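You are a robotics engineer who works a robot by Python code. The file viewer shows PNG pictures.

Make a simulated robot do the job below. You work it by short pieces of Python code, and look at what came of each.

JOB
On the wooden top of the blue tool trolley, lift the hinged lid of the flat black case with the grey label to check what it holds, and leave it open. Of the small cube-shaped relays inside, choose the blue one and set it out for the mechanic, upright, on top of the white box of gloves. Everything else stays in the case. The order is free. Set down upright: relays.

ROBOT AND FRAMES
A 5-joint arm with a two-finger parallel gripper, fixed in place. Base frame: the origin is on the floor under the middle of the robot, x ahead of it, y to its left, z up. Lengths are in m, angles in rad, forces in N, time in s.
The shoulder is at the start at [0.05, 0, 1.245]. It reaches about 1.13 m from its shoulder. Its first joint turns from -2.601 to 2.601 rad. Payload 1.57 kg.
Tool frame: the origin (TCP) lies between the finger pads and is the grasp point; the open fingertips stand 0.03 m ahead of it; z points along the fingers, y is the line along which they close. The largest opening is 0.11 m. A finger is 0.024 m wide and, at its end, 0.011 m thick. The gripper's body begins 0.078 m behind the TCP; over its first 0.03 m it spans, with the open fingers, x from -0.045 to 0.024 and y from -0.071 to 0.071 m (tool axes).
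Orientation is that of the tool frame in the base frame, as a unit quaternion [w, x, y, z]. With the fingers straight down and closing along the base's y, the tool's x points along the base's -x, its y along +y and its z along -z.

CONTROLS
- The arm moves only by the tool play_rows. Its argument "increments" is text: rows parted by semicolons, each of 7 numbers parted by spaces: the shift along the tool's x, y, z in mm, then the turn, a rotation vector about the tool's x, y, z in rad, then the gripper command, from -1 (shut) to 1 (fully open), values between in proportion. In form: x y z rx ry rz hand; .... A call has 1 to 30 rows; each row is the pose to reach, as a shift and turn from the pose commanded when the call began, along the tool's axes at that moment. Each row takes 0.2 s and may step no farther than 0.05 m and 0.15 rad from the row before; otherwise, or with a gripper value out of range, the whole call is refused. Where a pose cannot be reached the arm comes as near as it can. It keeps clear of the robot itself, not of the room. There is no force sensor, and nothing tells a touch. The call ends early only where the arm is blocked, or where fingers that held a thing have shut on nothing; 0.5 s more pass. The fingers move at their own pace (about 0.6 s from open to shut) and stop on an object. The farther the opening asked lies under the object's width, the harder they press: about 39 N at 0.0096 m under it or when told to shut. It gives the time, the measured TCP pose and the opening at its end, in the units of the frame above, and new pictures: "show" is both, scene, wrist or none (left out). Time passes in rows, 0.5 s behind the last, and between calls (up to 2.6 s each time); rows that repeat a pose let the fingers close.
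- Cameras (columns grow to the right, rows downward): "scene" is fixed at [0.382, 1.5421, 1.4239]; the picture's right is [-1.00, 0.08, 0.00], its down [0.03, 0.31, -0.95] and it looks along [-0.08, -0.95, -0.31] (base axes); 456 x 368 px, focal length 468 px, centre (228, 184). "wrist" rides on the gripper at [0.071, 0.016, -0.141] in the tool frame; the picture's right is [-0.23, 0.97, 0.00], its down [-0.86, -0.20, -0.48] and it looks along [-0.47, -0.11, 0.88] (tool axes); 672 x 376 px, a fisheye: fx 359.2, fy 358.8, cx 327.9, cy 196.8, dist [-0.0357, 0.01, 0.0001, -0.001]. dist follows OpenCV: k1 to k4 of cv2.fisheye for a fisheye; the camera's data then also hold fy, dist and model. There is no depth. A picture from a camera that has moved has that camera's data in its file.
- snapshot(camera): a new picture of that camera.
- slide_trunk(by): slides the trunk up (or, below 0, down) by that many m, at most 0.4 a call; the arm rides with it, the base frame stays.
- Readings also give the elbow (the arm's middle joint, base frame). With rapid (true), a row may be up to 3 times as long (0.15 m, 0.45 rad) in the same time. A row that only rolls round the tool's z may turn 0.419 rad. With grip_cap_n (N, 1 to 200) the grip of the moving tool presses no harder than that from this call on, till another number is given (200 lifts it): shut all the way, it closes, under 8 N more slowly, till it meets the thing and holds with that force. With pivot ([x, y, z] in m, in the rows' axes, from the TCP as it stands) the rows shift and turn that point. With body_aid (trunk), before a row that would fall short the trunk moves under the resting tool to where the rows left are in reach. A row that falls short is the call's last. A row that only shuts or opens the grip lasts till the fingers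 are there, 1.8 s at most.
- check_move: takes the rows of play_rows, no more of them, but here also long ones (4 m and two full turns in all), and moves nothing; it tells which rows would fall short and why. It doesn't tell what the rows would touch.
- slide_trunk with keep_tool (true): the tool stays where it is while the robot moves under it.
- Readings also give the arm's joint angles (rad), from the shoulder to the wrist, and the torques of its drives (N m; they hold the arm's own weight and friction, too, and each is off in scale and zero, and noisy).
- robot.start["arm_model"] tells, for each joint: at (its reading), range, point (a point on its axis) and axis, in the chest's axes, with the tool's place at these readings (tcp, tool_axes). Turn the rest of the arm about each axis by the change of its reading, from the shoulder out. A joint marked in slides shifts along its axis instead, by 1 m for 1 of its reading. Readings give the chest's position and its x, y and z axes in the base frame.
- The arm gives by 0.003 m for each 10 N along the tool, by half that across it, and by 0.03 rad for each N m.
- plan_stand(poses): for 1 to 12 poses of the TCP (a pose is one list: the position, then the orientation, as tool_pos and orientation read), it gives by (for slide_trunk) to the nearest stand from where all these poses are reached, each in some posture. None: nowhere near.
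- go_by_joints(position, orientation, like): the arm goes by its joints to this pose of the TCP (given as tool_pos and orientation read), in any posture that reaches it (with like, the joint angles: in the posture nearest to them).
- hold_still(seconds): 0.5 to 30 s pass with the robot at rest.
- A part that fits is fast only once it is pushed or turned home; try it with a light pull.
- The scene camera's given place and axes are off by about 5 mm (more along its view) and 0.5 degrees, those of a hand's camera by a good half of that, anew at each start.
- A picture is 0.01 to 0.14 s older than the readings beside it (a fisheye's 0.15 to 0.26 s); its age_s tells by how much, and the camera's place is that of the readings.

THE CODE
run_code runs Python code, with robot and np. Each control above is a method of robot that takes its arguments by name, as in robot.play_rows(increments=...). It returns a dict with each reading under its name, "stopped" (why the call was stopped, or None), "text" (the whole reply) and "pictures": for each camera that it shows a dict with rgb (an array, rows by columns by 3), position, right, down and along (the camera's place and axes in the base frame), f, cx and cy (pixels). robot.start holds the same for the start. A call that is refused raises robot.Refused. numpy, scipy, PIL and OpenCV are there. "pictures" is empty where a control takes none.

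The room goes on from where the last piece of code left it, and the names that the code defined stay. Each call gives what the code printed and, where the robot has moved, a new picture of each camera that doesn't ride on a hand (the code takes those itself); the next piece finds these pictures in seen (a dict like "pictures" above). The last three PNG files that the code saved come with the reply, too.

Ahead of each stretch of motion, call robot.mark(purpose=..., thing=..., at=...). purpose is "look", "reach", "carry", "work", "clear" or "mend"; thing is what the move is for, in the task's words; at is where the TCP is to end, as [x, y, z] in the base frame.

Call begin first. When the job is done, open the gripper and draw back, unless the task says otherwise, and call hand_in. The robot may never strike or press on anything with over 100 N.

Request:
begin()

```text
The code runs in /workdir/runs/start0.
t: 0.0
tool_pos: [0.7879, 0.2222, 1.0062]
orientation: [0.0, 0.0, 1.0, -0.001]
grip_width: 0.1101
joint angles: [-0.293, 0.0, 0.0, 0.251, 0.0, -1.571, 0.293]
joint torques: [-0.05, -0.08, 0.02, 0.16, 0.04, 0.01, 0.0]
elbow: [0.6942, 0.1958, 1.2468]
trunk travel left (down, up): [-0.74, 0.23]
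chest position: [-0.0001, 0.0001, 1.2443]
chest axes: [[1.0, 0.0, -0.0001], [0.0, 1.0, 0.0], [0.0001, 0.0, 1.0]]
at 0 s; pictures: scene
```

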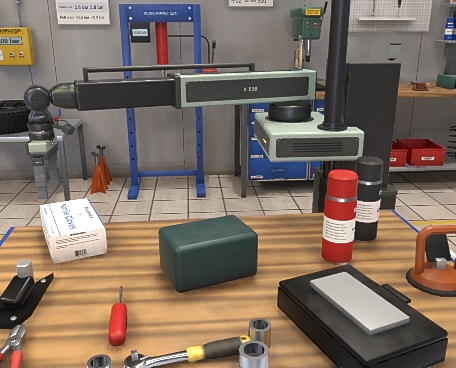

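```python
import numpy as np, cv2, json
from PIL import Image
s=robot.start
for k,v in s.items():
    if k!='pictures': print(k,':',v)
print(s['pictures'].keys())
for k,p in s['pictures'].items():
    print(k,{a:b for a,b in p.items() if a!='rgb'})
sc=robot.snapshot(camera='scene')
w=robot.snapshot(camera='wrist')
print(w['text'])
p=w['pictures']['wrist']; print({a:b for a,b in p.items() if a!='rgb'})
Image.fromarray(sc['pictures']['scene']['rgb']).resize((456*3,368*3),Image.LANCZOS).save('scene0.png')
Image.fromarray(p['rgb']).resize((672*2,376*2),Image.LANCZOS).save('wrist0.png')
```

```text
stopped : None
text : t: 0.0
tool_pos: [0.7879, 0.2222, 1.0062]
orientation: [0.0, 0.0, 1.0, -0.001]
grip_width: 0.1101
joint angles: [-0.293, 0.0, 0.0, 0.251, 0.0, -1.571, 0.293]
joint torques: [-0.05, -0.08, 0.02, 0.16, 0.04, 0.01, 0.0]
elbow: [0.6942, 0.1958, 1.2468]
trunk travel left (down, up): [-0.74, 0.23]
chest position: [-0.0001, 0.0001, 1.2443]
chest axes: [[1.0, 0.0, -0.0001], [0.0, 1.0, 0.0], [0.0001, 0.0, 1.0]]
t : 0.0
tool_pos : [0.7879, 0.2222, 1.0062]
orientation : [0.0, 0.0, 1.0, -0.001]
grip_width : 0.1101
joint angles : [-0.293, 0.0, 0.0, 0.251, 0.0, -1.571, 0.293]
joint torques : [-0.05, -0.08, 0.02, 0.16, 0.04, 0.01, 0.0]
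elbow : [0.6942, 0.1958, 1.2468]
trunk travel left (down, up) : [-0.74, 0.23]
chest position : [-0.0001, 0.0001, 1.2443]
chest axes : [[1.0, 0.0, -0.0001], [0.0, 1.0, 0.0], [0.0001, 0.0, 1.0]]
arm_model : {'at': [-0.29252, 0.00017, 0.0, 0.25115, -0.00017, -1.5708, 0.29252], 'range': [[-2.56563, 2.56563], [0.0, 0.0], [0.0, 0.0], [0.0, 0.38397], [-2.86234, 2.86234], [-2.00713, 2.00713], [-3.00197, 3.00197]], 'point': [[0.0499, 0.0, -0.1098], [0.0499, 0.0, 0.0002], [0.4329, 0.1153, 0.0002], [0.6925, 0.1935, 0.0002], [0.6925, 0.1935, 0.0002], [0.7882, 0.2223, 0.0002], [0.7882, 0.2223, -0.0648]], 'axis': [[0.0001, 0.0, -1.0], [0.0, 0.0, 0.0], [0.0, 0.0, 0.0], [0.9575, 0.2884, 0.0001], [0.9575, 0.2884, 0.0001], [0.2884, -0.9575, 0.0001], [0.0001, -0.0001, -1.0]], 'slides': [False, False, False, True, False, False, False], 'tcp': [0.7883, 0.2223, -0.2378], 'tool_axes': [[-1.0, 0.0, -0.0001], [0.0, 1.0, -0.0001], [0.0001, -0.0001, -1.0]]}
dict_keys(['scene', 'wrist'])
scene {'position': array([0.382 , 1.5421, 1.4239]), 'right': array([-0.9966,  0.0823,  0.    ]), 'down': array([ 0.0258,  0.3131, -0.9494]), 'along': array([-0.0781, -0.9462, -0.3141]), 'f': 468.4, 'cx': 228.0, 'cy': 184.0, 'age_s': 0.114}
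wrist {'position': array([0.7177, 0.2383, 1.148 ]), 'right': array([ 0.2275,  0.9738, -0.0013]), 'down': array([ 0.8553, -0.1992,  0.4782]), 'along': array([ 0.4654, -0.11  , -0.8783]), 'f': 359.2, 'cx': 327.9, 'cy': 196.8, 'fy': 358.8, 'dist': array([-0.0357,  0.01  ,  0.0001, -0.001 ]), 'model': 'fisheye', 'age_s': 0.199}
taken
{'position': array([0.7177, 0.2383, 1.148 ]), 'right': array([ 0.2275,  0.9738, -0.0013]), 'down': array([ 0.8553, -0.1992,  0.4782]), 'along': array([ 0.4654, -0.11  , -0.8783]), 'f': 359.2, 'cx': 327.9, 'cy': 196.8, 'fy': 358.8, 'dist': array([-0.0357,  0.01  ,  0.0001, -0.001 ]), 'model': 'fisheye', 'age_s': 0.199}
at 0 s; pictures: scene0.png, wrist0.png
```

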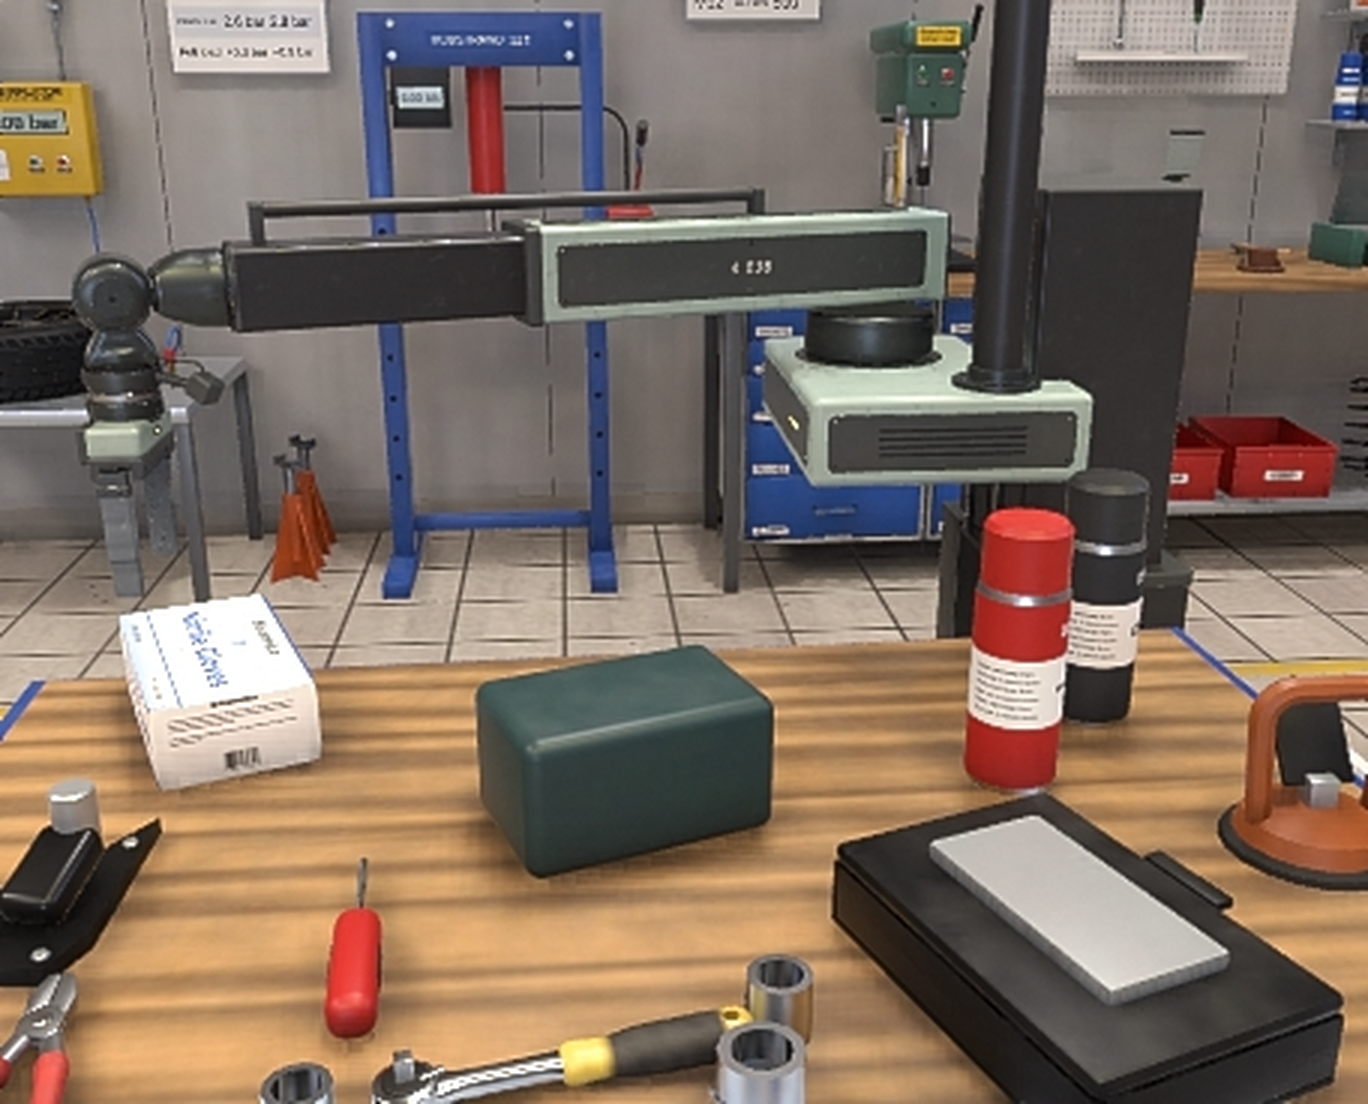

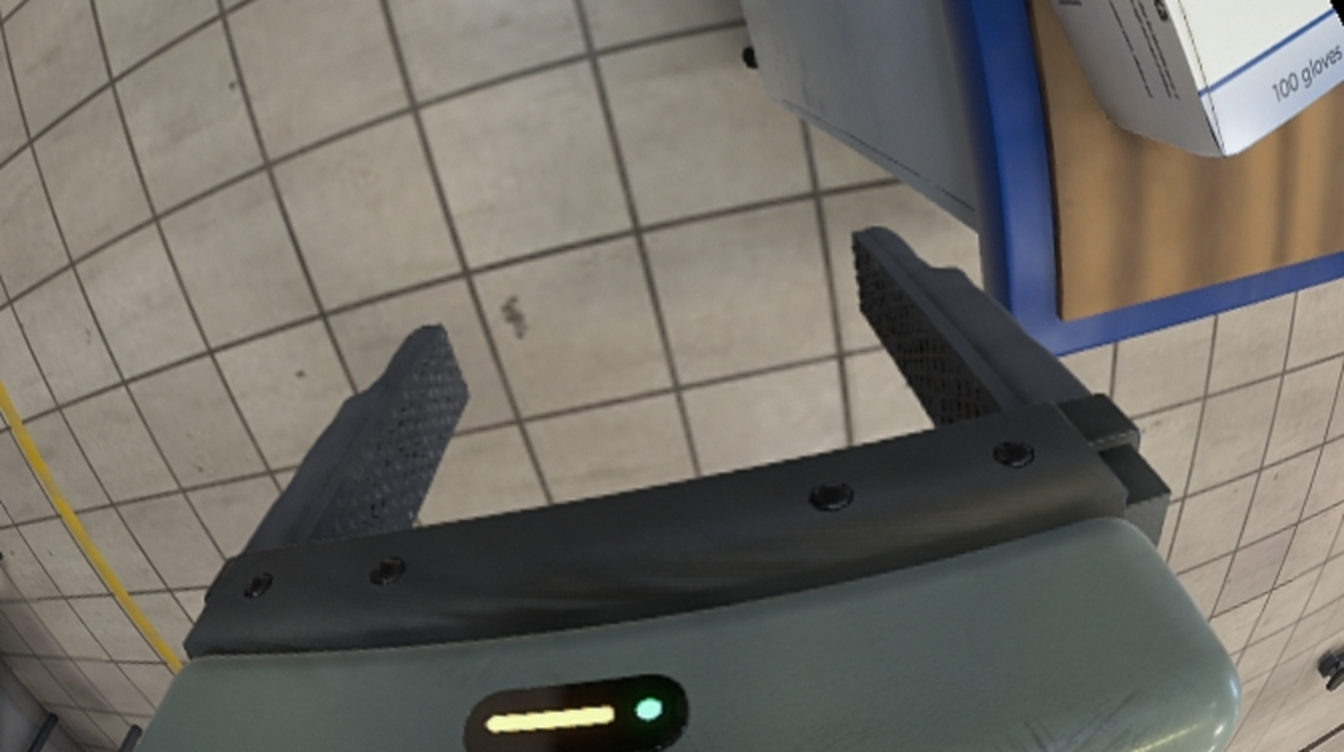

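```python
from scipy.spatial.transform import Rotation as Rot
np.set_printoptions(precision=4,suppress=True)
def ray(p,u,v):
    if p.get('model')=='fisheye':
        K=np.array([[p['f'],0,p['cx']],[0,p['fy'],p['cy']],[0,0,1.]])
        xd=(u-p['cx'])/p['f']; yd=(v-p['cy'])/p['fy']
        td=np.hypot(xd,yd); k=p['dist']; t=td
        for _ in range(20):
            t=td/(1+k[0]*t**2+k[1]*t**4+k[2]*t**6+k[3]*t**8)
        c=np.array([np.sin(t)*xd/max(td,1e-9),np.sin(t)*yd/max(td,1e-9),np.cos(t)])
    else:
        c=np.array([(u-p['cx'])/p['f'],(v-p['cy'])/p['f'],1.])
    d=c[0]*np.array(p['right'])+c[1]*np.array(p['down'])+c[2]*np.array(p['along'])
    return np.array(p['position']),d/np.linalg.norm(d)
def proj(p,X):
    X=np.atleast_2d(X)-p['position']
    x=X@p['right'];y=X@p['down'];z=X@p['along']
    if p.get('model')=='fisheye':
        r=np.hypot(x,y);t=np.arctan2(r,z);k=p['dist']
        td=t*(1+k[0]*t**2+k[1]*t**4+k[2]*t**6+k[3]*t**8)
        return np.c_[p['cx']+p['f']*td*x/r,p['cy']+p['fy']*td*y/r]
    return np.c_[p['cx']+p['f']*x/z,p['cy']+p['f']*y/z]
def tri(obs):
    A=np.zeros((3,3));b=np.zeros(3);rs=[]
    for p,u,v in obs:
        o,d=ray(p,u,v);M=np.eye(3)-np.outer(d,d);A+=M;b+=M@o;rs.append((o,M))
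    X=np.linalg.solve(A,b)
    return X,[round(float(np.linalg.norm(M@(X-o))),4) for o,M in rs]
def onz(p,u,v,z):
    o,d=ray(p,u,v);return o+d*(z-o[2])/d[2]
def crop(p,x0,y0,x1,y1,s,name,grid=10,pts=None):
    im=Image.fromarray(p['rgb']).crop((x0,y0,x1,y1)).resize(((x1-x0)*s,(y1-y0)*s),Image.BICUBIC)
    a=np.array(im)
    if grid:
        for x in range((x0//grid+1)*grid,x1,grid):
            X=int((x-x0)*s); cv2.line(a,(X,0),(X,8),(255,255,0),1); cv2.putText(a,str(x),(X-12,20),0,0.35,(255,255,0),1)
        for y in range((y0//grid+1)*grid,y1,grid):
            Y=int((y-y0)*s); cv2.line(a,(0,Y),(8,Y),(255,255,0),1); cv2.putText(a,str(y),(10,Y+4),0,0.35,(255,255,0),1)
    if pts is not None:
        for u,v in pts: cv2.circle(a,(int((u-x0)*s),int((v-y0)*s)),3,(255,0,255),1)
    Image.fromarray(a).save(name)
S0=sc['pictures']['scene'];W0=w['pictures']['wrist']
print(tri([(S0,42/3,681/3),(W0,1060/2,318/2)]))
print(tri([(S0,121/3,616/3),(W0,1225/2,155/2)]))
def gam(p,g=0.5):
    q=dict(p);q['rgb']=(255*(p['rgb']/255.)**g).astype(np.uint8);return q
crop(gam(S0,0.55),265,245,456,368,7,'a.png')
crop(S0,0,180,130,280,8,'b.png')
```

```text
(array([0.8438, 0.3675, 0.9277]), [0.0057, 0.0057])
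(array([0.7649, 0.3875, 0.9953]), [0.003, 0.003])
at 0 s; pictures: a.png, b.png
```

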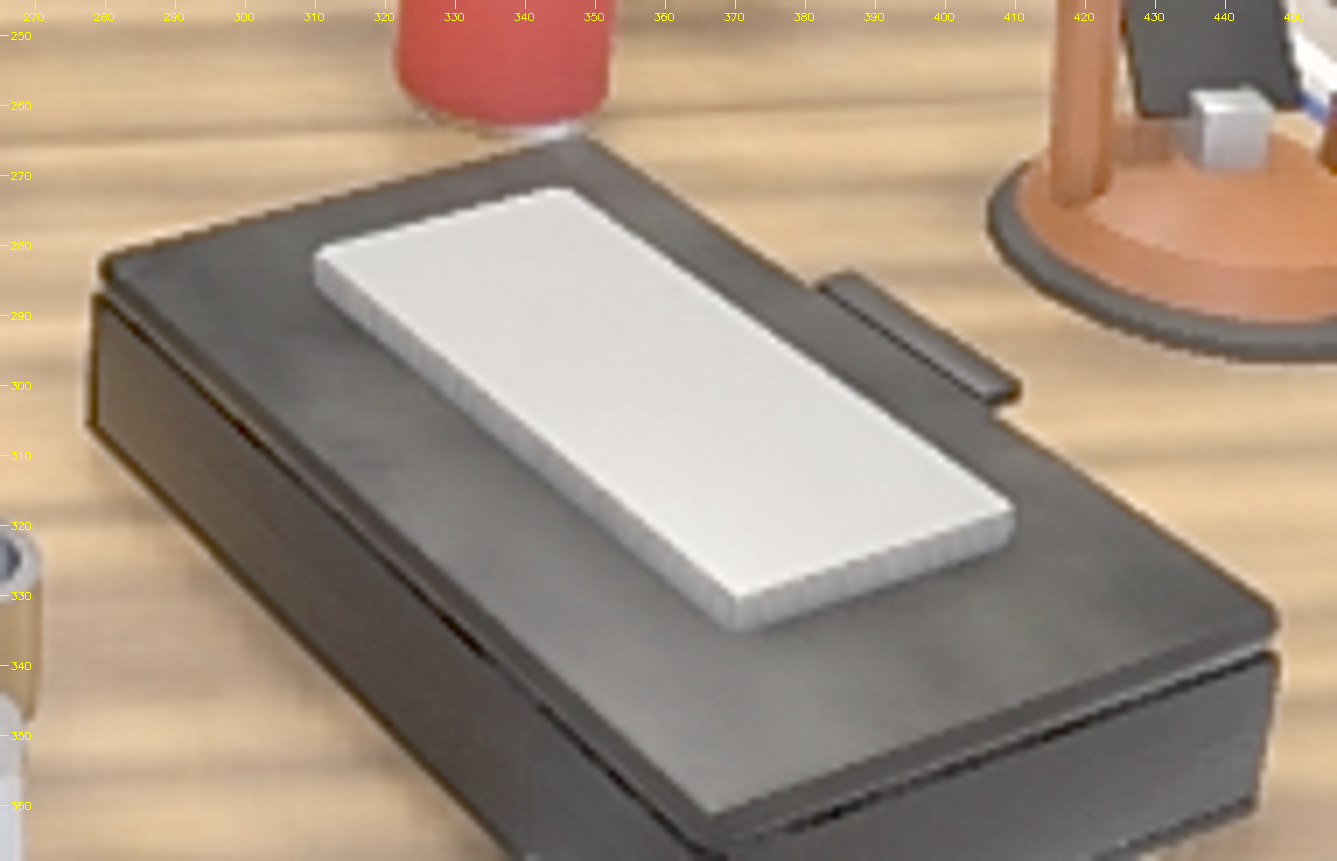

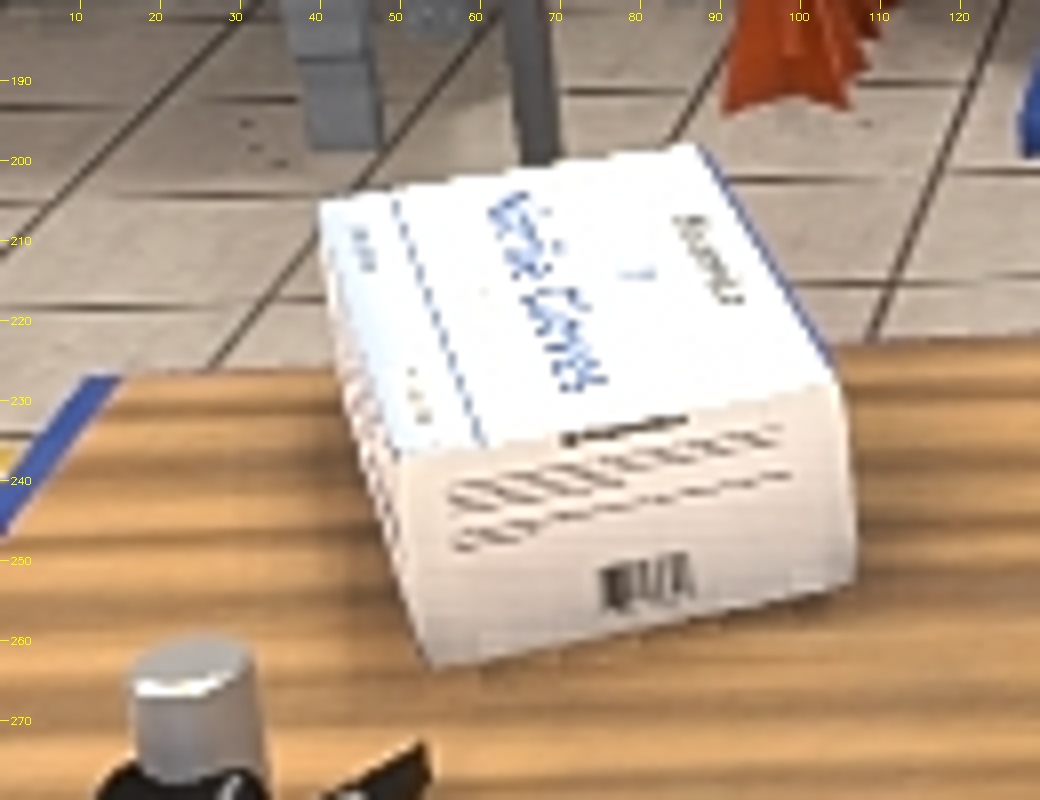

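```python
zt=0.925
def height(p,ub,vb,ut,vt,z):
    B=onz(p,ub,vb,z);o,d=ray(p,ut,vt)
    t=((B-o)[:2]@d[:2])/(d[:2]@d[:2]);return B,o+t*d
for zt in (0.915,0.925):
    print('zt',zt)
    print('case',height(S0,278,306,279.5,282,zt))
    print('case',height(S0,444.5,360.5,447.5,332,zt))
    print('glove',height(S0,54,263.5,50,236.5,zt),height(S0,107,252.5,104.5,227,zt))
    print('redcan',height(S0,337,257,343,173,zt))
    print('blackcan',height(S0,365,235,369.5,160,zt))
    print('green',height(S0,179,293,177,249,zt))
    print('suction',onz(S0,406,276,zt),onz(S0,445,296,zt),height(S0,450,275,452,226,zt))
zl=0.975
C=[onz(S0,u,v,zl) for u,v in [(279.5,282),(348.5,264),(447.8,332),(366.5,361.5)]]
print(np.array(C));print([np.linalg.norm(C[i]-C[(i+1)%4]) for i in range(4)])
print([onz(S0,u,v,zl+0.005) for u,v in [(382,286),(387,283.5),(411,299.5),(406,302)]])
print([onz(S0,u,v,0.995) for u,v in [(40,205),(87,198),(104.5,227),(50,236.5)]])
```

```text
zt 0.915
case (array([0.2209, 0.7662, 0.915 ]), array([0.2198, 0.7665, 0.9676]))
case (array([-0.0187,  0.9436,  0.915 ]), array([-0.0164,  0.9421,  0.9683]))
glove (array([0.6995, 0.553 , 0.915 ]), array([0.7004, 0.5534, 0.9827])) (array([0.5877, 0.5066, 0.915 ]), array([0.5882, 0.5067, 0.9815]))
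redcan (array([0.045 , 0.5748, 0.915 ]), array([0.0467, 0.5742, 1.1213]))
blackcan (array([-0.0651,  0.4596,  0.915 ]), array([-0.0585,  0.4569,  1.1166]))
green (array([0.4126, 0.7032, 0.915 ]), array([0.4133, 0.7033, 1.0137]))
suction [-0.0773  0.6745  0.915 ] [-0.1199  0.7585  0.915 ] (array([-0.1748,  0.6782,  0.915 ]), array([-0.1649,  0.672 ,  1.0286]))
zt 0.925
case (array([0.224 , 0.7815, 0.925 ]), array([0.223 , 0.7817, 0.9766]))
case (array([-0.0108,  0.9553,  0.925 ]), array([-0.0086,  0.9538,  0.9772]))
glove (array([0.6933, 0.5725, 0.925 ]), array([0.6942, 0.5728, 0.9914])) (array([0.5837, 0.5269, 0.925 ]), array([0.5842, 0.527 , 0.9902]))
redcan (array([0.0516, 0.5938, 0.925 ]), array([0.0532, 0.5933, 1.1273]))
blackcan (array([-0.0563,  0.4809,  0.925 ]), array([-0.0498,  0.4782,  1.1226]))
green (array([0.412 , 0.7197, 0.925 ]), array([0.4127, 0.7197, 1.0217]))
suction [-0.0682  0.6915  0.925 ] [-0.11    0.7739  0.925 ] (array([-0.1638,  0.6951,  0.925 ]), array([-0.1542,  0.6891,  1.0364]))
[[ 0.2224  0.779   0.975 ]
 [ 0.0709  0.7206  0.975 ]
 [-0.011   0.951   0.975 ]
 [ 0.1402  1.007   0.975 ]]
[np.float64(0.16239183162430373), np.float64(0.24448326436942194), np.float64(0.16124658682950677), np.float64(0.2424348999517796)]
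[array([0.041 , 0.8169, 0.98  ]), array([0.0283, 0.809 , 0.98  ]), array([0.0086, 0.8645, 0.98  ]), array([0.0207, 0.8713, 0.98  ])]
[array([0.7705, 0.3814, 0.995 ]), array([0.6609, 0.3378, 0.995 ]), array([0.5819, 0.5382, 0.995 ]), array([0.6916, 0.5809, 0.995 ])]
at 0 s; pictures: none, as the robot has not moved
```

```python
for inc in ["0 0 -20 0 0 0 1","0 0 -50 0 0 0 1","0 0 -50 0 0 0 1;0 0 -100 0 0 0 1;0 0 -150 0 0 0 1;0 0 -200 0 0 0 1"]:
    r=robot.check_move(increments=inc);print(r['text']);print({k:v for k,v in r.items() if k!='text'})
print([m for m in dir(robot) if not m.startswith('_')])
crop(gam(S0,0.6),10,50,200,210,7,'a.png')
crop(gam(S0,0.6),230,50,420,270,5,'b.png')
```

```text
would fall short: row 1 (row 1: the arm can't take that pose from this posture; short by 0.02 m and 0.0 rad; no clear posture reaches the last pose from here; with body_aid the robot looks for a place from which the rows are in reach)
{'stopped': None, 'would fall short': "row 1 (row 1: the arm can't take that pose from this posture; short by 0.02 m and 0.0 rad; no clear posture reaches the last pose from here; with body_aid the robot looks for a place from which the rows are in reach)", 'pictures': {}}
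would fall short: row 1 (row 1: the arm can't take that pose from this posture; short by 0.051 m and 0.0 rad; the last pose is in reach with the trunk moved by 0.05 m; with body_aid the robot looks for a place from which the rows are in reach)
{'stopped': None, 'would fall short': "row 1 (row 1: the arm can't take that pose from this posture; short by 0.051 m and 0.0 rad; the last pose is in reach with the trunk moved by 0.05 m; with body_aid the robot looks for a place from which the rows are in reach)", 'pictures': {}}
would fall short: row 1, 2, 3, 4 (row 1: the arm can't take that pose from this posture; short by 0.051 m and 0.0 rad; the last pose is in reach with the trunk moved by 0.2 m; with body_aid the robot looks for a place from which the rows are in reach)
{'stopped': None, 'would fall short': "row 1, 2, 3, 4 (row 1: the arm can't take that pose from this posture; short by 0.051 m and 0.0 rad; the last pose is in reach with the trunk moved by 0.2 m; with body_aid the robot looks for a place from which the rows are in reach)", 'pictures': {}}
['Refused', 'start']
at 0 s; pictures: scene, a.png, b.png
```

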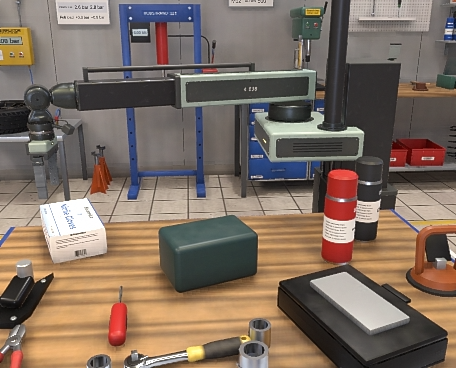

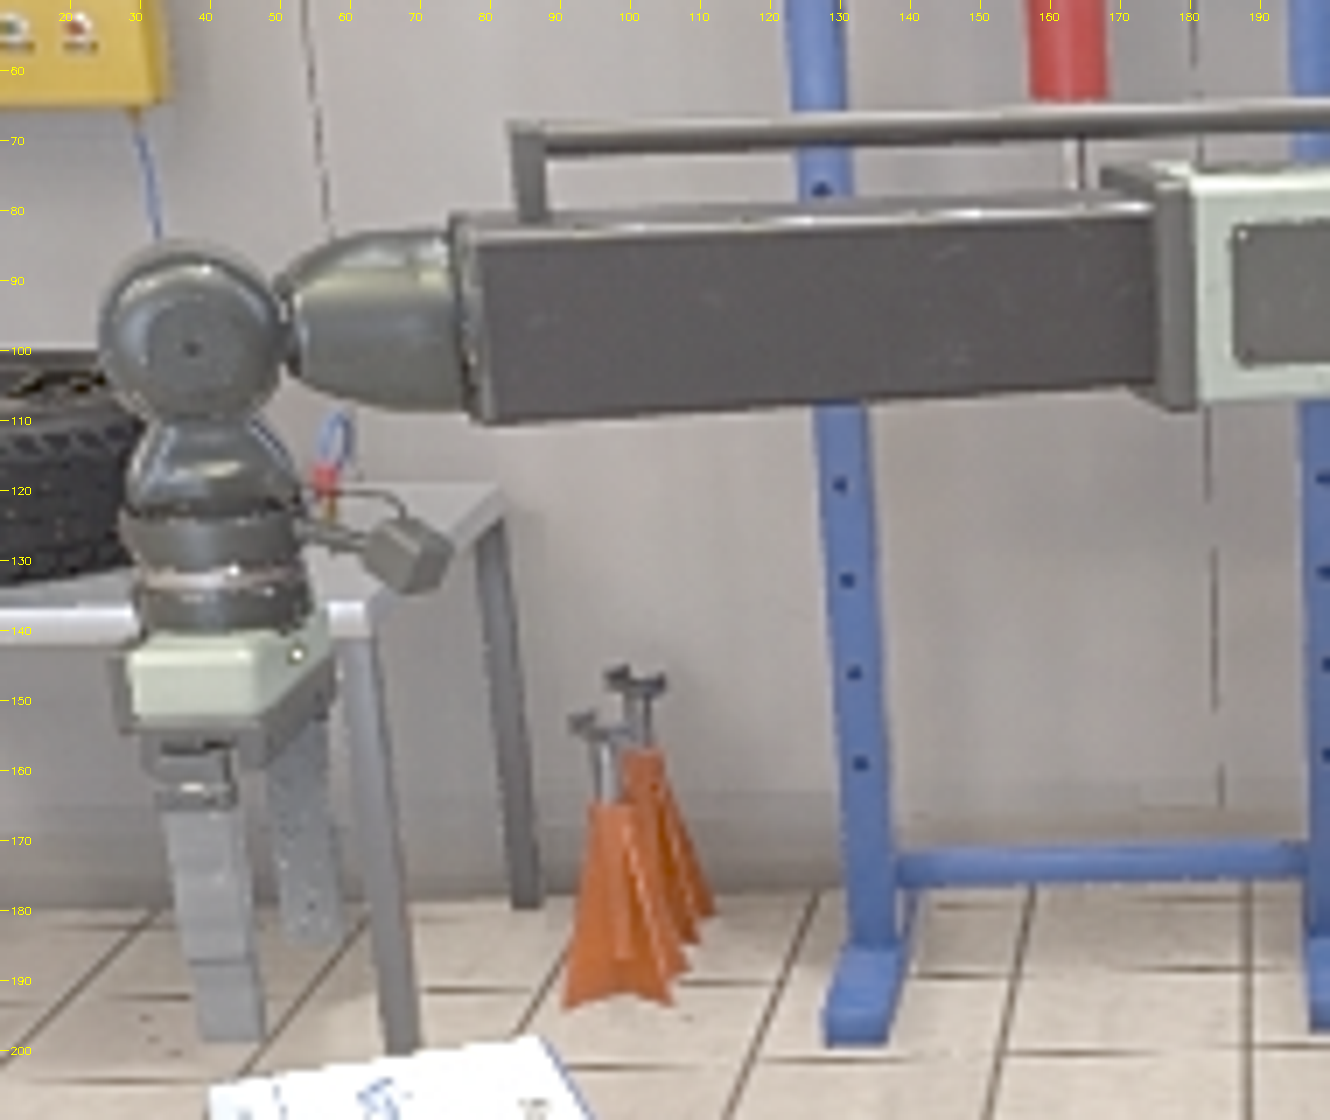

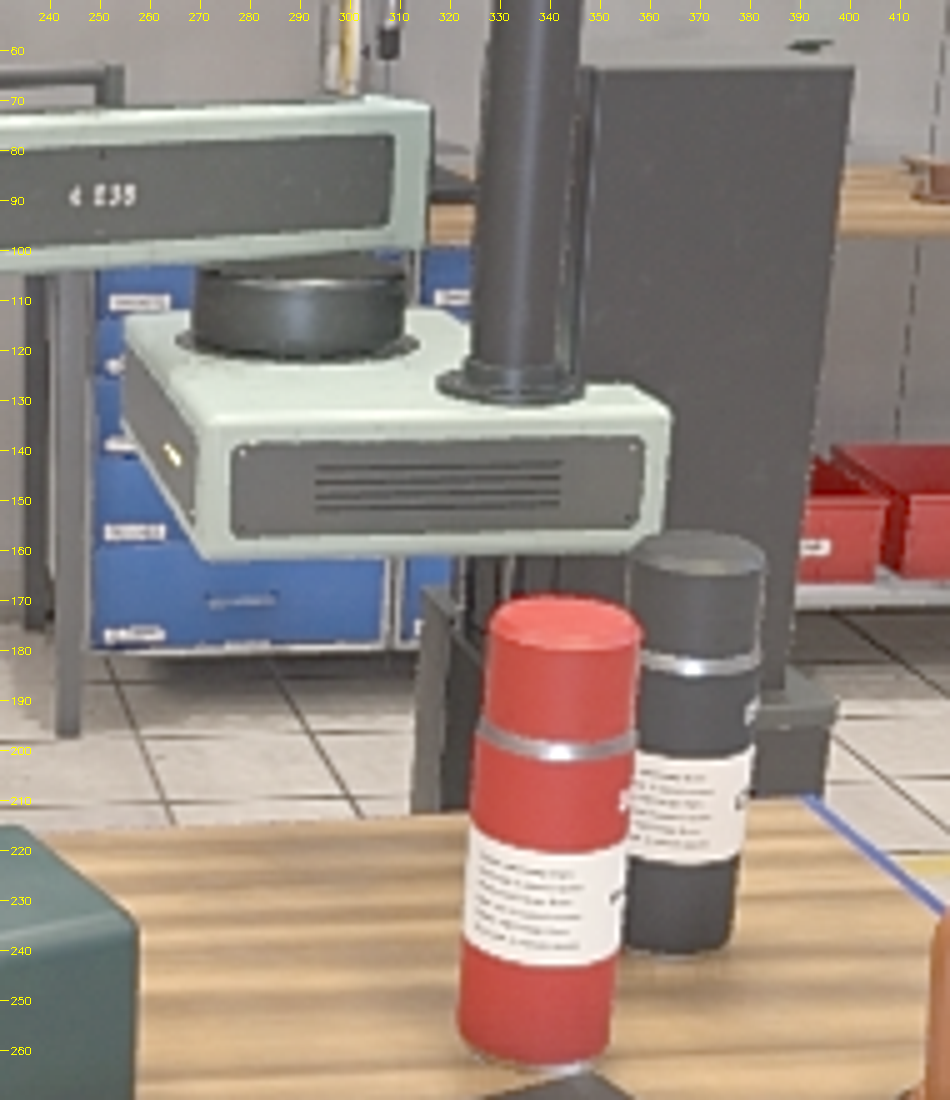

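```python
def Rq(q): return Rot.from_quat([q[1],q[2],q[3],q[0]]).as_matrix()
def qR(R):
    q=Rot.from_matrix(R).as_quat();return [float(q[3]),float(q[0]),float(q[1]),float(q[2])]
R0=np.diag([-1.,1,-1])
def Rz(a): return Rot.from_rotvec([0,0,a]).as_matrix()
state={'p':np.array(s['tool_pos']),'R':Rq(s['orientation']),'r':s}
def upd(r):
    state['p']=np.array(r['tool_pos']);state['R']=Rq(r['orientation']);state['r']=r
    print('t',r['t'],'stopped',r['stopped'],'pos',r['tool_pos'],'q',r['orientation'],'w',r['grip_width'],'H',r['chest position'][2]);print('  j',r['joint angles'],'tq',r['joint torques'])
    return r
def rows(poses):
    p0,Rr=state['p'],state['R'];out=[]
    for p,R,g in poses:
        d=Rr.T@(np.array(p)-p0)*1000;rv=Rot.from_matrix(Rr.T@R).as_rotvec()
        out.append("%.2f %.2f %.2f %.4f %.4f %.4f %.3f"%(*d,*rv,g))
    return ';'.join(out)
def ease(n,a=0.2):
    t=(np.arange(n)+0.5)/n;v=np.minimum(1,np.minimum(t,1-t)/a);c=np.cumsum(v);return c/c[-1]
def line(p1,R1,g0,g1,n,a=0.2):
    p0,Rr=state['p'],state['R'];rv=Rot.from_matrix(Rr.T@R1).as_rotvec()
    return [(p0+(np.array(p1)-p0)*u,Rr@Rot.from_rotvec(rv*u).as_matrix(),g0+(g1-g0)*u) for u in ease(n,a)]
def G(wd): return wd/0.11*2-1
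def snap(c='wrist'): return robot.snapshot(camera=c)['pictures'][c]
def save(p,name,s=2): Image.fromarray(p['rgb']).resize((p['rgb'].shape[1]*s,p['rgb'].shape[0]*s),Image.LANCZOS).save(name)
robot.mark(purpose='reach',thing='tab of the lid of the flat black case',at=[0.02,0.84,1.0])
upd(robot.slide_trunk(by=0.10))
yaw=np.radians(20)
P=line([0.125,0.85,state['p'][2]],Rz(yaw)@R0,1,1,24)
c=robot.check_move(increments=rows(P));print(c['text'])
if 'would fall short: row' not in c['text']:
    upd(robot.play_rows(increments=rows(P)))
    W1=snap();S1=snap('scene');save(gam(W1,0.7),'w1.png')
```

```text
t 1.7 stopped None pos [0.7889, 0.2216, 1.1046] q [0.0, 0.0, 1.0, -0.001] w 0.1101 H 1.3441
  j [-0.293, 0.0, 0.0, 0.251, 0.0, -1.571, 0.293] tq [-0.15, -0.07, 0.02, -0.08, -0.01, -0.01, 0.01]
would fall short: row 14, 16, 17, 18, 19, 21 (row 14: the arm can't take that pose from this posture; short by 0.012 m and 0.0 rad; another posture of the arm reaches the last pose; with body_aid the robot looks for a place from which the rows are in reach)
at 2 s; pictures: scene
```

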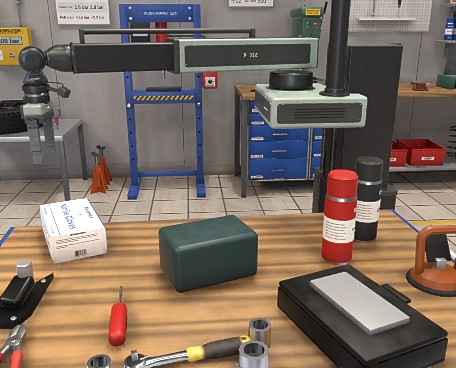

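```python
SH=np.array([0.05,0.0])
def arc(p1,R1,g0,g1,n,a=0.2):
    p0,Rr=state['p'],state['R'];p1=np.array(p1);rv=Rot.from_matrix(Rr.T@R1).as_rotvec()
    r0,r1=np.linalg.norm(p0[:2]-SH),np.linalg.norm(p1[:2]-SH)
    a0,a1=np.arctan2(p0[1],p0[0]-0.05),np.arctan2(p1[1],p1[0]-0.05);out=[]
    for u in ease(n,a):
        r_=r0+(r1-r0)*u;an=a0+(a1-a0)*u
        out.append((np.array([0.05+r_*np.cos(an),r_*np.sin(an),p0[2]+(p1[2]-p0[2])*u]),Rr@Rot.from_rotvec(rv*u).as_matrix(),g0+(g1-g0)*u))
    return out
print([round(np.linalg.norm(p[:2]-SH),3) for p,_,_ in P])
for f,n in [(line,30),(arc,24),(arc,26),(arc,30)]:
    Pn=f([0.125,0.85,state['p'][2]],Rz(yaw)@R0,1,1,n)
    print(f.__name__,n,max(np.linalg.norm(Pn[i+1][0]-Pn[i][0]) for i in range(n-1)),robot.check_move(increments=rows(Pn))['text'])
```

```text
[np.float64(0.769), np.float64(0.762), np.float64(0.75), np.float64(0.735), np.float64(0.718), np.float64(0.702), np.float64(0.689), np.float64(0.679), np.float64(0.673), np.float64(0.669), np.float64(0.669), np.float64(0.673), np.float64(0.68), np.float64(0.69), np.float64(0.703), np.float64(0.719), np.float64(0.738), np.float64(0.759), np.float64(0.782), np.float64(0.806), np.float64(0.826), np.float64(0.841), np.float64(0.85), np.float64(0.853)]
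line 30 0.038089117221254326 would fall short: row 16, 17, 18, 19, 21, 25, 26, 27 (row 16: the arm can't take that pose from this posture; short by 0.019 m and 0.0 rad; another posture of the arm reaches the last pose; with body_aid the robot looks for a place from which the rows are in reach)
arc 24 0.05227185709416386 would fall short: row 13, 18, 19, 21 (row 13: the arm can't take that pose from this posture; short by 0.009 m and 0.0 rad; another posture of the arm reaches the last pose; with body_aid the robot looks for a place from which the rows are in reach)
arc 26 0.04835822578407314 would fall short: row 14, 16, 17, 18, 19, 21, 25, 26 (row 14: the arm can't take that pose from this posture; short by 0.012 m and 0.0 rad; another posture of the arm reaches the last pose; with body_aid the robot looks for a place from which the rows are in reach)
arc 30 0.041901973557978554 would fall short: row 16, 17, 18, 19, 21, 24, 25, 26, 27 (row 16: the arm can't take that pose from this posture; short by 0.03 m and 0.017 rad; another posture of the arm reaches the last pose; with body_aid the robot looks for a place from which the rows are in reach)
at 2 s; pictures: scene
```

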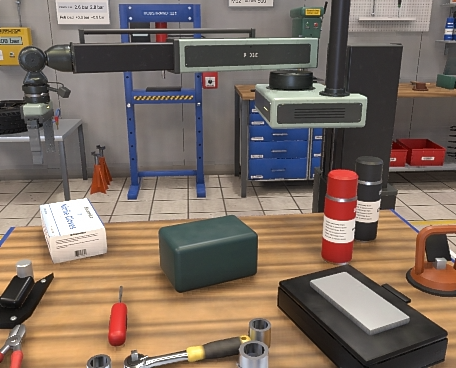

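```python
z=state['p'][2]
for ang in (45,52,56,60,65,70,75,80,85,92,100):
    a_=np.radians(ang);p1=[0.05+0.83*np.cos(a_),0.83*np.sin(a_),z]
    print(ang,robot.check_move(increments=rows([(p1,Rz(yaw)@R0,1)]))['text'])
for yw in (0,45,70):
    Pn=line([0.125,0.85,z],Rz(np.radians(yw))@R0,1,1,26)
    print('yaw',yw,robot.check_move(increments=rows(Pn))['text'])
for dz in (-0.002,-0.001,0.001,0.002):
    Pn=line([0.125,0.85,z+dz],Rz(yaw)@R0,1,1,26)
    print('dz',dz,robot.check_move(increments=rows(Pn))['text'])
print(rows(P))
```

```text
45 every row is in reach
52 every row is in reach
56 every row is in reach
60 every row is in reach
65 would fall short: row 1 (row 1: the arm can't take that pose from this posture; short by 0.023 m and 0.017 rad; another posture of the arm reaches the last pose; with body_aid the robot looks for a place from which the rows are in reach)
70 would fall short: row 1 (row 1: the arm can't take that pose from this posture; short by 0.072 m and 0.035 rad; another posture of the arm reaches the last pose; with body_aid the robot looks for a place from which the rows are in reach)
75 would fall short: row 1 (row 1: the arm can't take that pose from this posture; short by 0.122 m and 0.07 rad; another posture of the arm reaches the last pose; with body_aid the robot looks for a place from which the rows are in reach)
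80 would fall short: row 1 (row 1: the arm can't take that pose from this posture; short by 0.173 m and 0.087 rad; another posture of the arm reaches the last pose; with body_aid the robot looks for a place from which the rows are in reach)
85 would fall short: row 1 (row 1: the arm can't take that pose from this posture; short by 0.249 m and 0.087 rad; another posture of the arm reaches the last pose; with body_aid the robot looks for a place from which the rows are in reach)
92 would fall short: row 1 (row 1: the arm can't take that pose from this posture; short by 0.306 m and 0.105 rad; another posture of the arm reaches the last pose; with body_aid the robot looks for a place from which the rows are in reach)
100 would fall short: row 1 (row 1: the arm can't take that pose from this posture; short by 0.399 m and 0.122 rad; no clear posture reaches the last pose from here; with body_aid the robot looks for a place from which the rows are in reach)
yaw 0 would fall short: row 16, 17, 18, 19, 21, 25, 26 (row 16: the arm can't take that pose from this posture; short by 0.044 m and 0.0 rad; another posture of the arm reaches the last pose; with body_aid the robot looks for a place from which the rows are in reach)
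yaw 45 would fall short: row 16, 17, 18, 19, 21, 25, 26 (row 16: the arm can't take that pose from this posture; short by 0.044 m and 0.035 rad; another posture of the arm reaches the last pose; with body_aid the robot looks for a place from which the rows are in reach)
yaw 70 would fall short: row 16, 17, 18, 19, 21, 25, 26 (row 16: the arm can't take that pose from this posture; short by 0.044 m and 0.052 rad; another posture of the arm reaches the last pose; with body_aid the robot looks for a place from which the rows are in reach)
dz -0.002 every row is in reach
dz -0.001 would fall short: row 16 (row 16: the arm can't take that pose from this posture; short by 0.022 m and 0.0 rad; another posture of the arm reaches the last pose; with body_aid the robot looks for a place from which the rows are in reach)
dz 0.001 would fall short: row 14, 15, 16, 17, 18, 19, 20, 21, 22, 23, 24, 25, 26 (row 14: the arm can't take that pose from this posture; short by 0.022 m and 0.0 rad; no clear posture reaches the last pose from here; with body_aid the robot looks for a place from which the rows are in reach)
dz 0.002 would fall short: row 14, 15, 16, 17, 18, 19, 20, 21, 22, 23, 24, 25, 26 (row 14: the arm can't take that pose from this posture; short by 0.044 m and 0.017 rad; no clear posture reaches the last pose from here; with body_aid the robot looks for a place from which the rows are in reach)
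3.60 3.41 -0.01 -0.0000 -0.0000 -0.0019 1.000;14.40 13.63 -0.03 -0.0000 -0.0000 -0.0076 1.000;32.40 30.67 -0.06 -0.0001 -0.0000 -0.0170 1.000;57.61 54.52 -0.11 -0.0002 -0.0000 -0.0303 1.000;90.01 85.20 -0.17 -0.0003 -0.0000 -0.0473 1.000;124.57 117.91 -0.24 -0.0004 -0.0001 -0.0655 1.000;159.13 150.62 -0.30 -0.0005 -0.0001 -0.0837 1.000;193.70 183.34 -0.37 -0.0006 -0.0001 -0.1018 1.000;228.26 216.05 -0.43 -0.0007 -0.0001 -0.1200 1.000;262.82 248.77 -0.50 -0.0008 -0.0001 -0.1382 1.000;297.39 281.48 -0.56 -0.0009 -0.0002 -0.1564 1.000;331.95 314.20 -0.63 -0.0010 -0.0002 -0.1745 1.000;366.51 346.91 -0.69 -0.0011 -0.0002 -0.1927 1.000;401.08 379.63 -0.76 -0.0012 -0.0002 -0.2109 1.000;435.64 412.34 -0.82 -0.0013 -0.0002 -0.2291 1.000;470.20 445.06 -0.89 -0.0014 -0.0002 -0.2472 1.000;504.77 477.77 -0.96 -0.0015 -0.0003 -0.2654 1.000;539.33 510.49 -1.02 -0.0016 -0.0003 -0.2836 1.000;573.89 543.20 -1.09 -0.0017 -0.0003 -0.3017 1.000;606.29 573.87 -1.15 -0.0018 -0.0003 -0.3188 1.000;631.50 597.73 -1.20 -0.0019 -0.0003 -0.3320 1.000;649.50 614.77 -1.23 -0.0019 -0.0003 -0.3415 1.000;660.30 624.99 -1.25 -0.0020 -0.0003 -0.3472 1.000;663.90 628.40 -1.26 -0.0020 -0.0003 -0.3491 1.000
at 2 s; pictures: scene
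```

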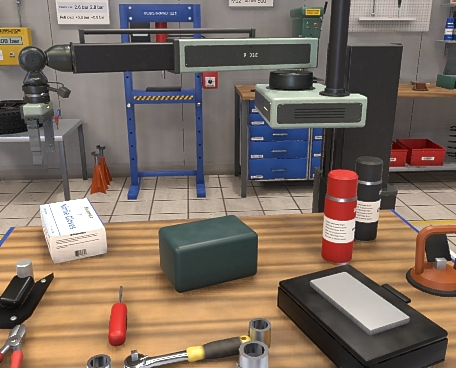

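```python
L=0.238
state['p']=np.array([0.7883,0.2223,1.3442-L]);state['R']=R0.copy()
def show(r):
    state['r']=r
    print('t',r['t'],'stopped',r['stopped'],'pos',r['tool_pos'],'q',r['orientation'],'w',r['grip_width'],'H',r['chest position'][2]);print('  j',r['joint angles'],'tq',r['joint torques'])
    print('  cmd',state['p'],np.round(qR(state['R']),3))
    return r
def play(P,**k):
    inc=rows(P);c=robot.check_move(increments=inc)
    if 'every row is in reach' not in c['text']:
        raise RuntimeError(c['text'])
    r=robot.play_rows(increments=inc,**k)
    v=np.array(inc.split(';')[-1].split(),float)
    state['p']=state['p']+state['R']@v[:3]/1000;state['R']=state['R']@Rot.from_rotvec(v[3:6]).as_matrix()
    if r['stopped']: print(r['text'])
    return show(r)
def trunk(by):
    r=robot.slide_trunk(by=float(by));state['p']=state['p']+np.array([0,0,by])
    if r['stopped']: print(r['text'])
    return show(r)
def rows(poses):
    p0,Rr=state['p'],state['R'];out=[]
    for p,R,g in poses:
        d=Rr.T@(np.array(p)-p0)*1000;rv=Rot.from_matrix(Rr.T@R).as_rotvec()
        out.append("%.3f %.3f %.3f %.5f %.5f %.5f %.3f"%(*d,*rv,g))
    return ';'.join(out)
P=line([0.125,0.85,state['p'][2]],Rz(yaw)@R0,1,1,24)
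play(P)
W1=snap();S1=snap('scene');save(gam(W1,0.7),'w1.png')
```

```text
Traceback (most recent call last):
  File "code8", line 29, in <module>
    play(P)
    ~~~~^^^
  File "code8", line 12, in play
    raise RuntimeError(c['text'])
RuntimeError: would fall short: row 16 (row 16: the arm can't take that pose from this posture; short by 0.024 m and 0.017 rad; another posture of the arm reaches the last pose; with body_aid the robot looks for a place from which the rows are in reach)
at 2 s; pictures: scene
```

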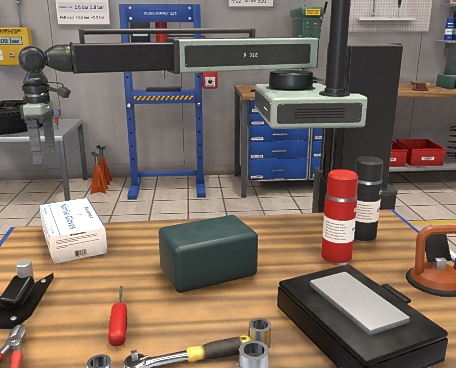

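```python
z=state['p'][2]
for dz in (-0.008,-0.006,-0.004,-0.003,-0.002,-0.0015,-0.001,-0.0005,0,0.0005):
    Pn=line([0.125,0.85,z+dz],Rz(yaw)@R0,1,1,24)
    print('dz',dz,robot.check_move(increments=rows(Pn))['text'][:150])
for dz in (-0.008,-0.006,-0.004,-0.003,-0.002,-0.001,0,0.001,0.002,0.003,0.004,0.006,0.008):
    print('here dz',dz,robot.check_move(increments=rows([(state['p']+[0,0,dz],R0,1)]))['text'][:150])
```

```text
dz -0.008 would fall short: row 6, 7, 8, 9, 10, 11, 12, 13, 14, 15, 16, 17, 18, 19, 20, 21, 22, 23, 24 (row 6: the arm can't take that pose from this posture; s
dz -0.006 would fall short: row 9, 10, 11, 12, 13, 18, 19, 20, 21, 22, 23, 24 (row 9: the arm can't take that pose from this posture; short by 0.035 m and 0.017
dz -0.004 would fall short: row 20, 22, 23, 24 (row 20: the arm can't take that pose from this posture; short by 0.023 m and 0.0 rad; no clear posture reaches t
dz -0.003 every row is in reach
dz -0.002 every row is in reach
dz -0.0015 every row is in reach
dz -0.001 every row is in reach
dz -0.0005 every row is in reach
dz 0 would fall short: row 16 (row 16: the arm can't take that pose from this posture; short by 0.024 m and 0.017 rad; another posture of the arm reaches t
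dz 0.0005 would fall short: row 16, 17, 18 (row 16: the arm can't take that pose from this posture; short by 0.036 m and 0.017 rad; another posture of the arm r
here dz -0.008 would fall short: row 1 (row 1: the arm can't take that pose from this posture; short by 0.008 m and 0.0 rad; no clear posture reaches the last pose f
here dz -0.006 would fall short: row 1 (row 1: the arm can't take that pose from this posture; short by 0.006 m and 0.0 rad; no clear posture reaches the last pose f
here dz -0.004 would fall short: row 1 (row 1: the arm can't take that pose from this posture; short by 0.004 m and 0.0 rad; no clear posture reaches the last pose f
here dz -0.003 every row is in reach
here dz -0.002 every row is in reach
here dz -0.001 every row is in reach
here dz 0 every row is in reach
here dz 0.001 every row is in reach
here dz 0.002 every row is in reach
here dz 0.003 would fall short: row 1 (row 1: the arm can't take that pose from this posture; short by 0.003 m and 0.0 rad; no clear posture reaches the last pose f
here dz 0.004 would fall short: row 1 (row 1: the arm can't take that pose from this posture; short by 0.004 m and 0.0 rad; no clear posture reaches the last pose f
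here dz 0.006 would fall short: row 1 (row 1: the arm can't take that pose from this posture; short by 0.006 m and 0.0 rad; no clear posture reaches the last pose f
here dz 0.008 would fall short: row 1 (row 1: the arm can't take that pose from this posture; short by 0.008 m and 0.0 rad; no clear posture reaches the last pose f
at 2 s; pictures: scene
```

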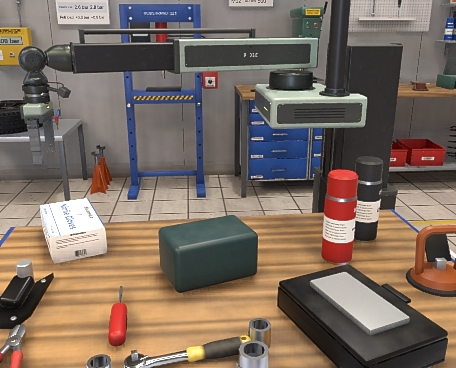

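```python
P=line([0.125,0.85,z-0.0017],Rz(yaw)@R0,1,1,24)
play(P);state['p'][2]=z
W1=snap();S1=snap('scene');save(gam(W1,0.7),'w1.png')
```

```text
t 3.1 stopped None pos [0.7068, 0.3, 1.1058] q [0.002, -0.02, 1.0, -0.002] w 0.1101 H 1.3439
  j [-0.431, 0.0, 0.0, 0.202, -0.005, -1.567, 0.393] tq [-0.15, -0.08, 0.01, 0.13, 0.1, -0.06, -0.04]
  cmd [0.125  0.85   1.1045] [ 0.    -0.174  0.985  0.   ]
at 3 s; pictures: scene, w1.png
```

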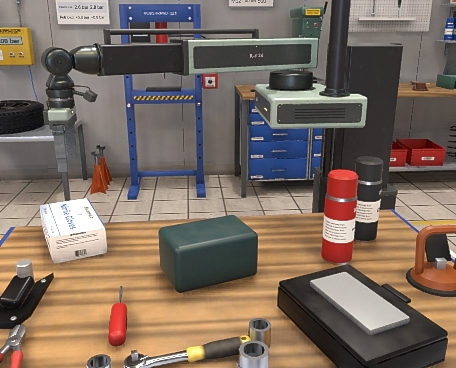

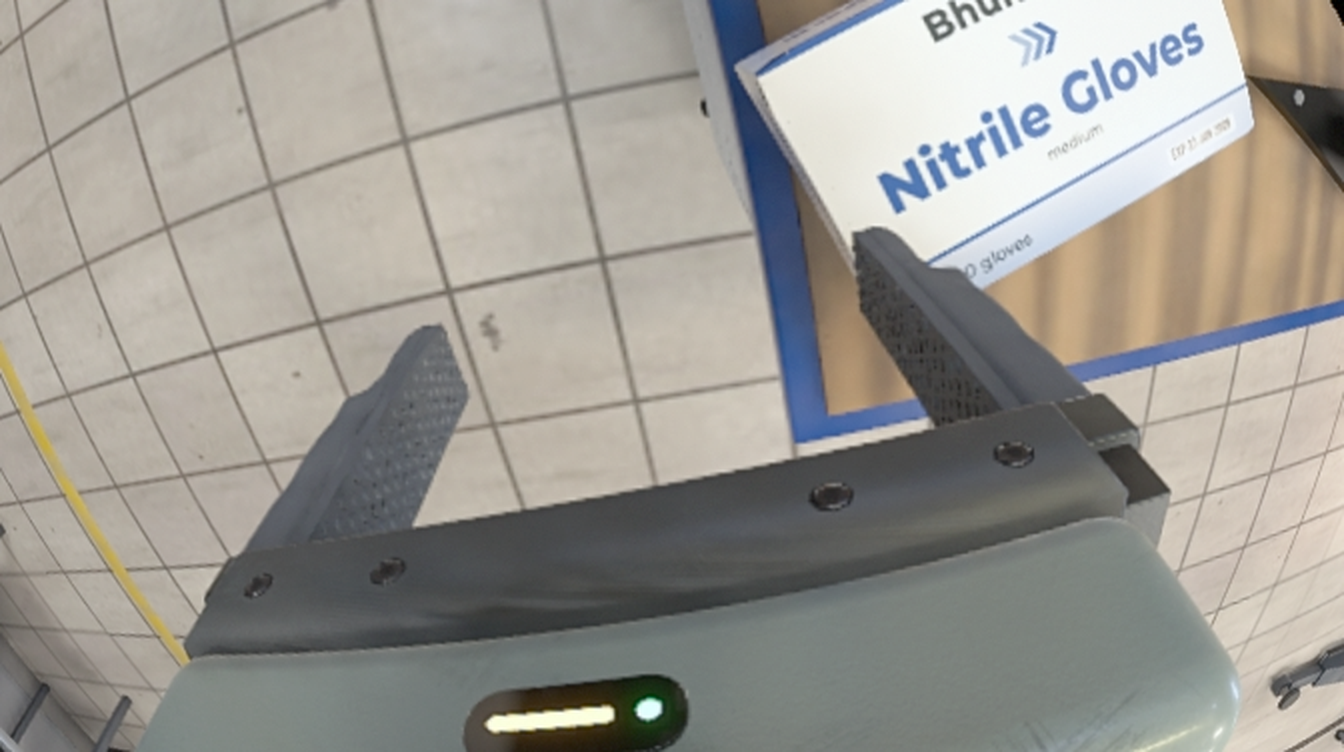

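```python
print(state['r']['text'])
for p,_,_ in P[:8]: print(p)
```

```text
t: 3.1
tool_pos: [0.7068, 0.3, 1.1058]
orientation: [0.002, -0.02, 1.0, -0.002]
grip_width: 0.1101
joint angles: [-0.431, 0.0, 0.0, 0.202, -0.005, -1.567, 0.393]
joint torques: [-0.15, -0.08, 0.01, 0.13, 0.1, -0.06, -0.04]
elbow: [0.6135, 0.2605, 1.3407]
out of reach, approached as far as the arm can: row 5 (row 5: the arm can't take that pose from this posture; short by 0.011 m and 0.0 rad)
joints allow a turn about the tool's z of: [2.618, -3.316]
trunk travel left (down, up): [-0.84, 0.13]
chest position: [0.0003, -0.001, 1.3439]
chest axes: [[1.0, 0.0, -0.0003], [0.0, 1.0, 0.0002], [0.0003, -0.0002, 1.0]]
[0.7847 0.2257 1.1062]
[0.7739 0.2359 1.1062]
[0.7559 0.2529 1.1061]
[0.7307 0.2768 1.1061]
[0.6984 0.3074 1.106 ]
[0.6638 0.3401 1.1059]
[0.6293 0.3728 1.1058]
[0.5948 0.4054 1.1057]
at 3 s; pictures: none, as the robot has not moved
```

```python
WG=W1
def goj(p,R,like=None):
    r=robot.go_by_joints(position=[float(x) for x in p],orientation=qR(R),like=like if like is not None else state['r']['joint angles'])
    state['p']=np.array(p,float);state['R']=R.copy();print(r['text'])
    state['r']=r;return r
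robot.mark(purpose='reach',thing='tab of the lid of the flat black case',at=[0.02,0.84,1.0])
goj([0.125,0.85,1.1061],Rz(yaw)@R0,like=[-1.483,0,0,0.333,0,-1.571,1.134])
W1=snap();S1=snap('scene');save(gam(W1,0.7),'w1.png')
```

```text
t: 6.3
tool_pos: [0.1246, 0.851, 1.1053]
orientation: [0.001, -0.173, 0.985, -0.001]
grip_width: 0.1101
joint angles: [-1.484, 0.0, 0.0, 0.333, -0.002, -1.571, 1.136]
joint torques: [0.28, -0.07, 0.02, -0.22, 0.11, 0.06, -0.04]
elbow: [0.1163, 0.7506, 1.3416]
trunk travel left (down, up): [-0.84, 0.13]
chest position: [-0.0002, -0.0006, 1.3439]
chest axes: [[1.0, 0.0, 0.0001], [0.0, 1.0, -0.0001], [-0.0001, 0.0001, 1.0]]
at 6 s; pictures: scene, w1.png
```

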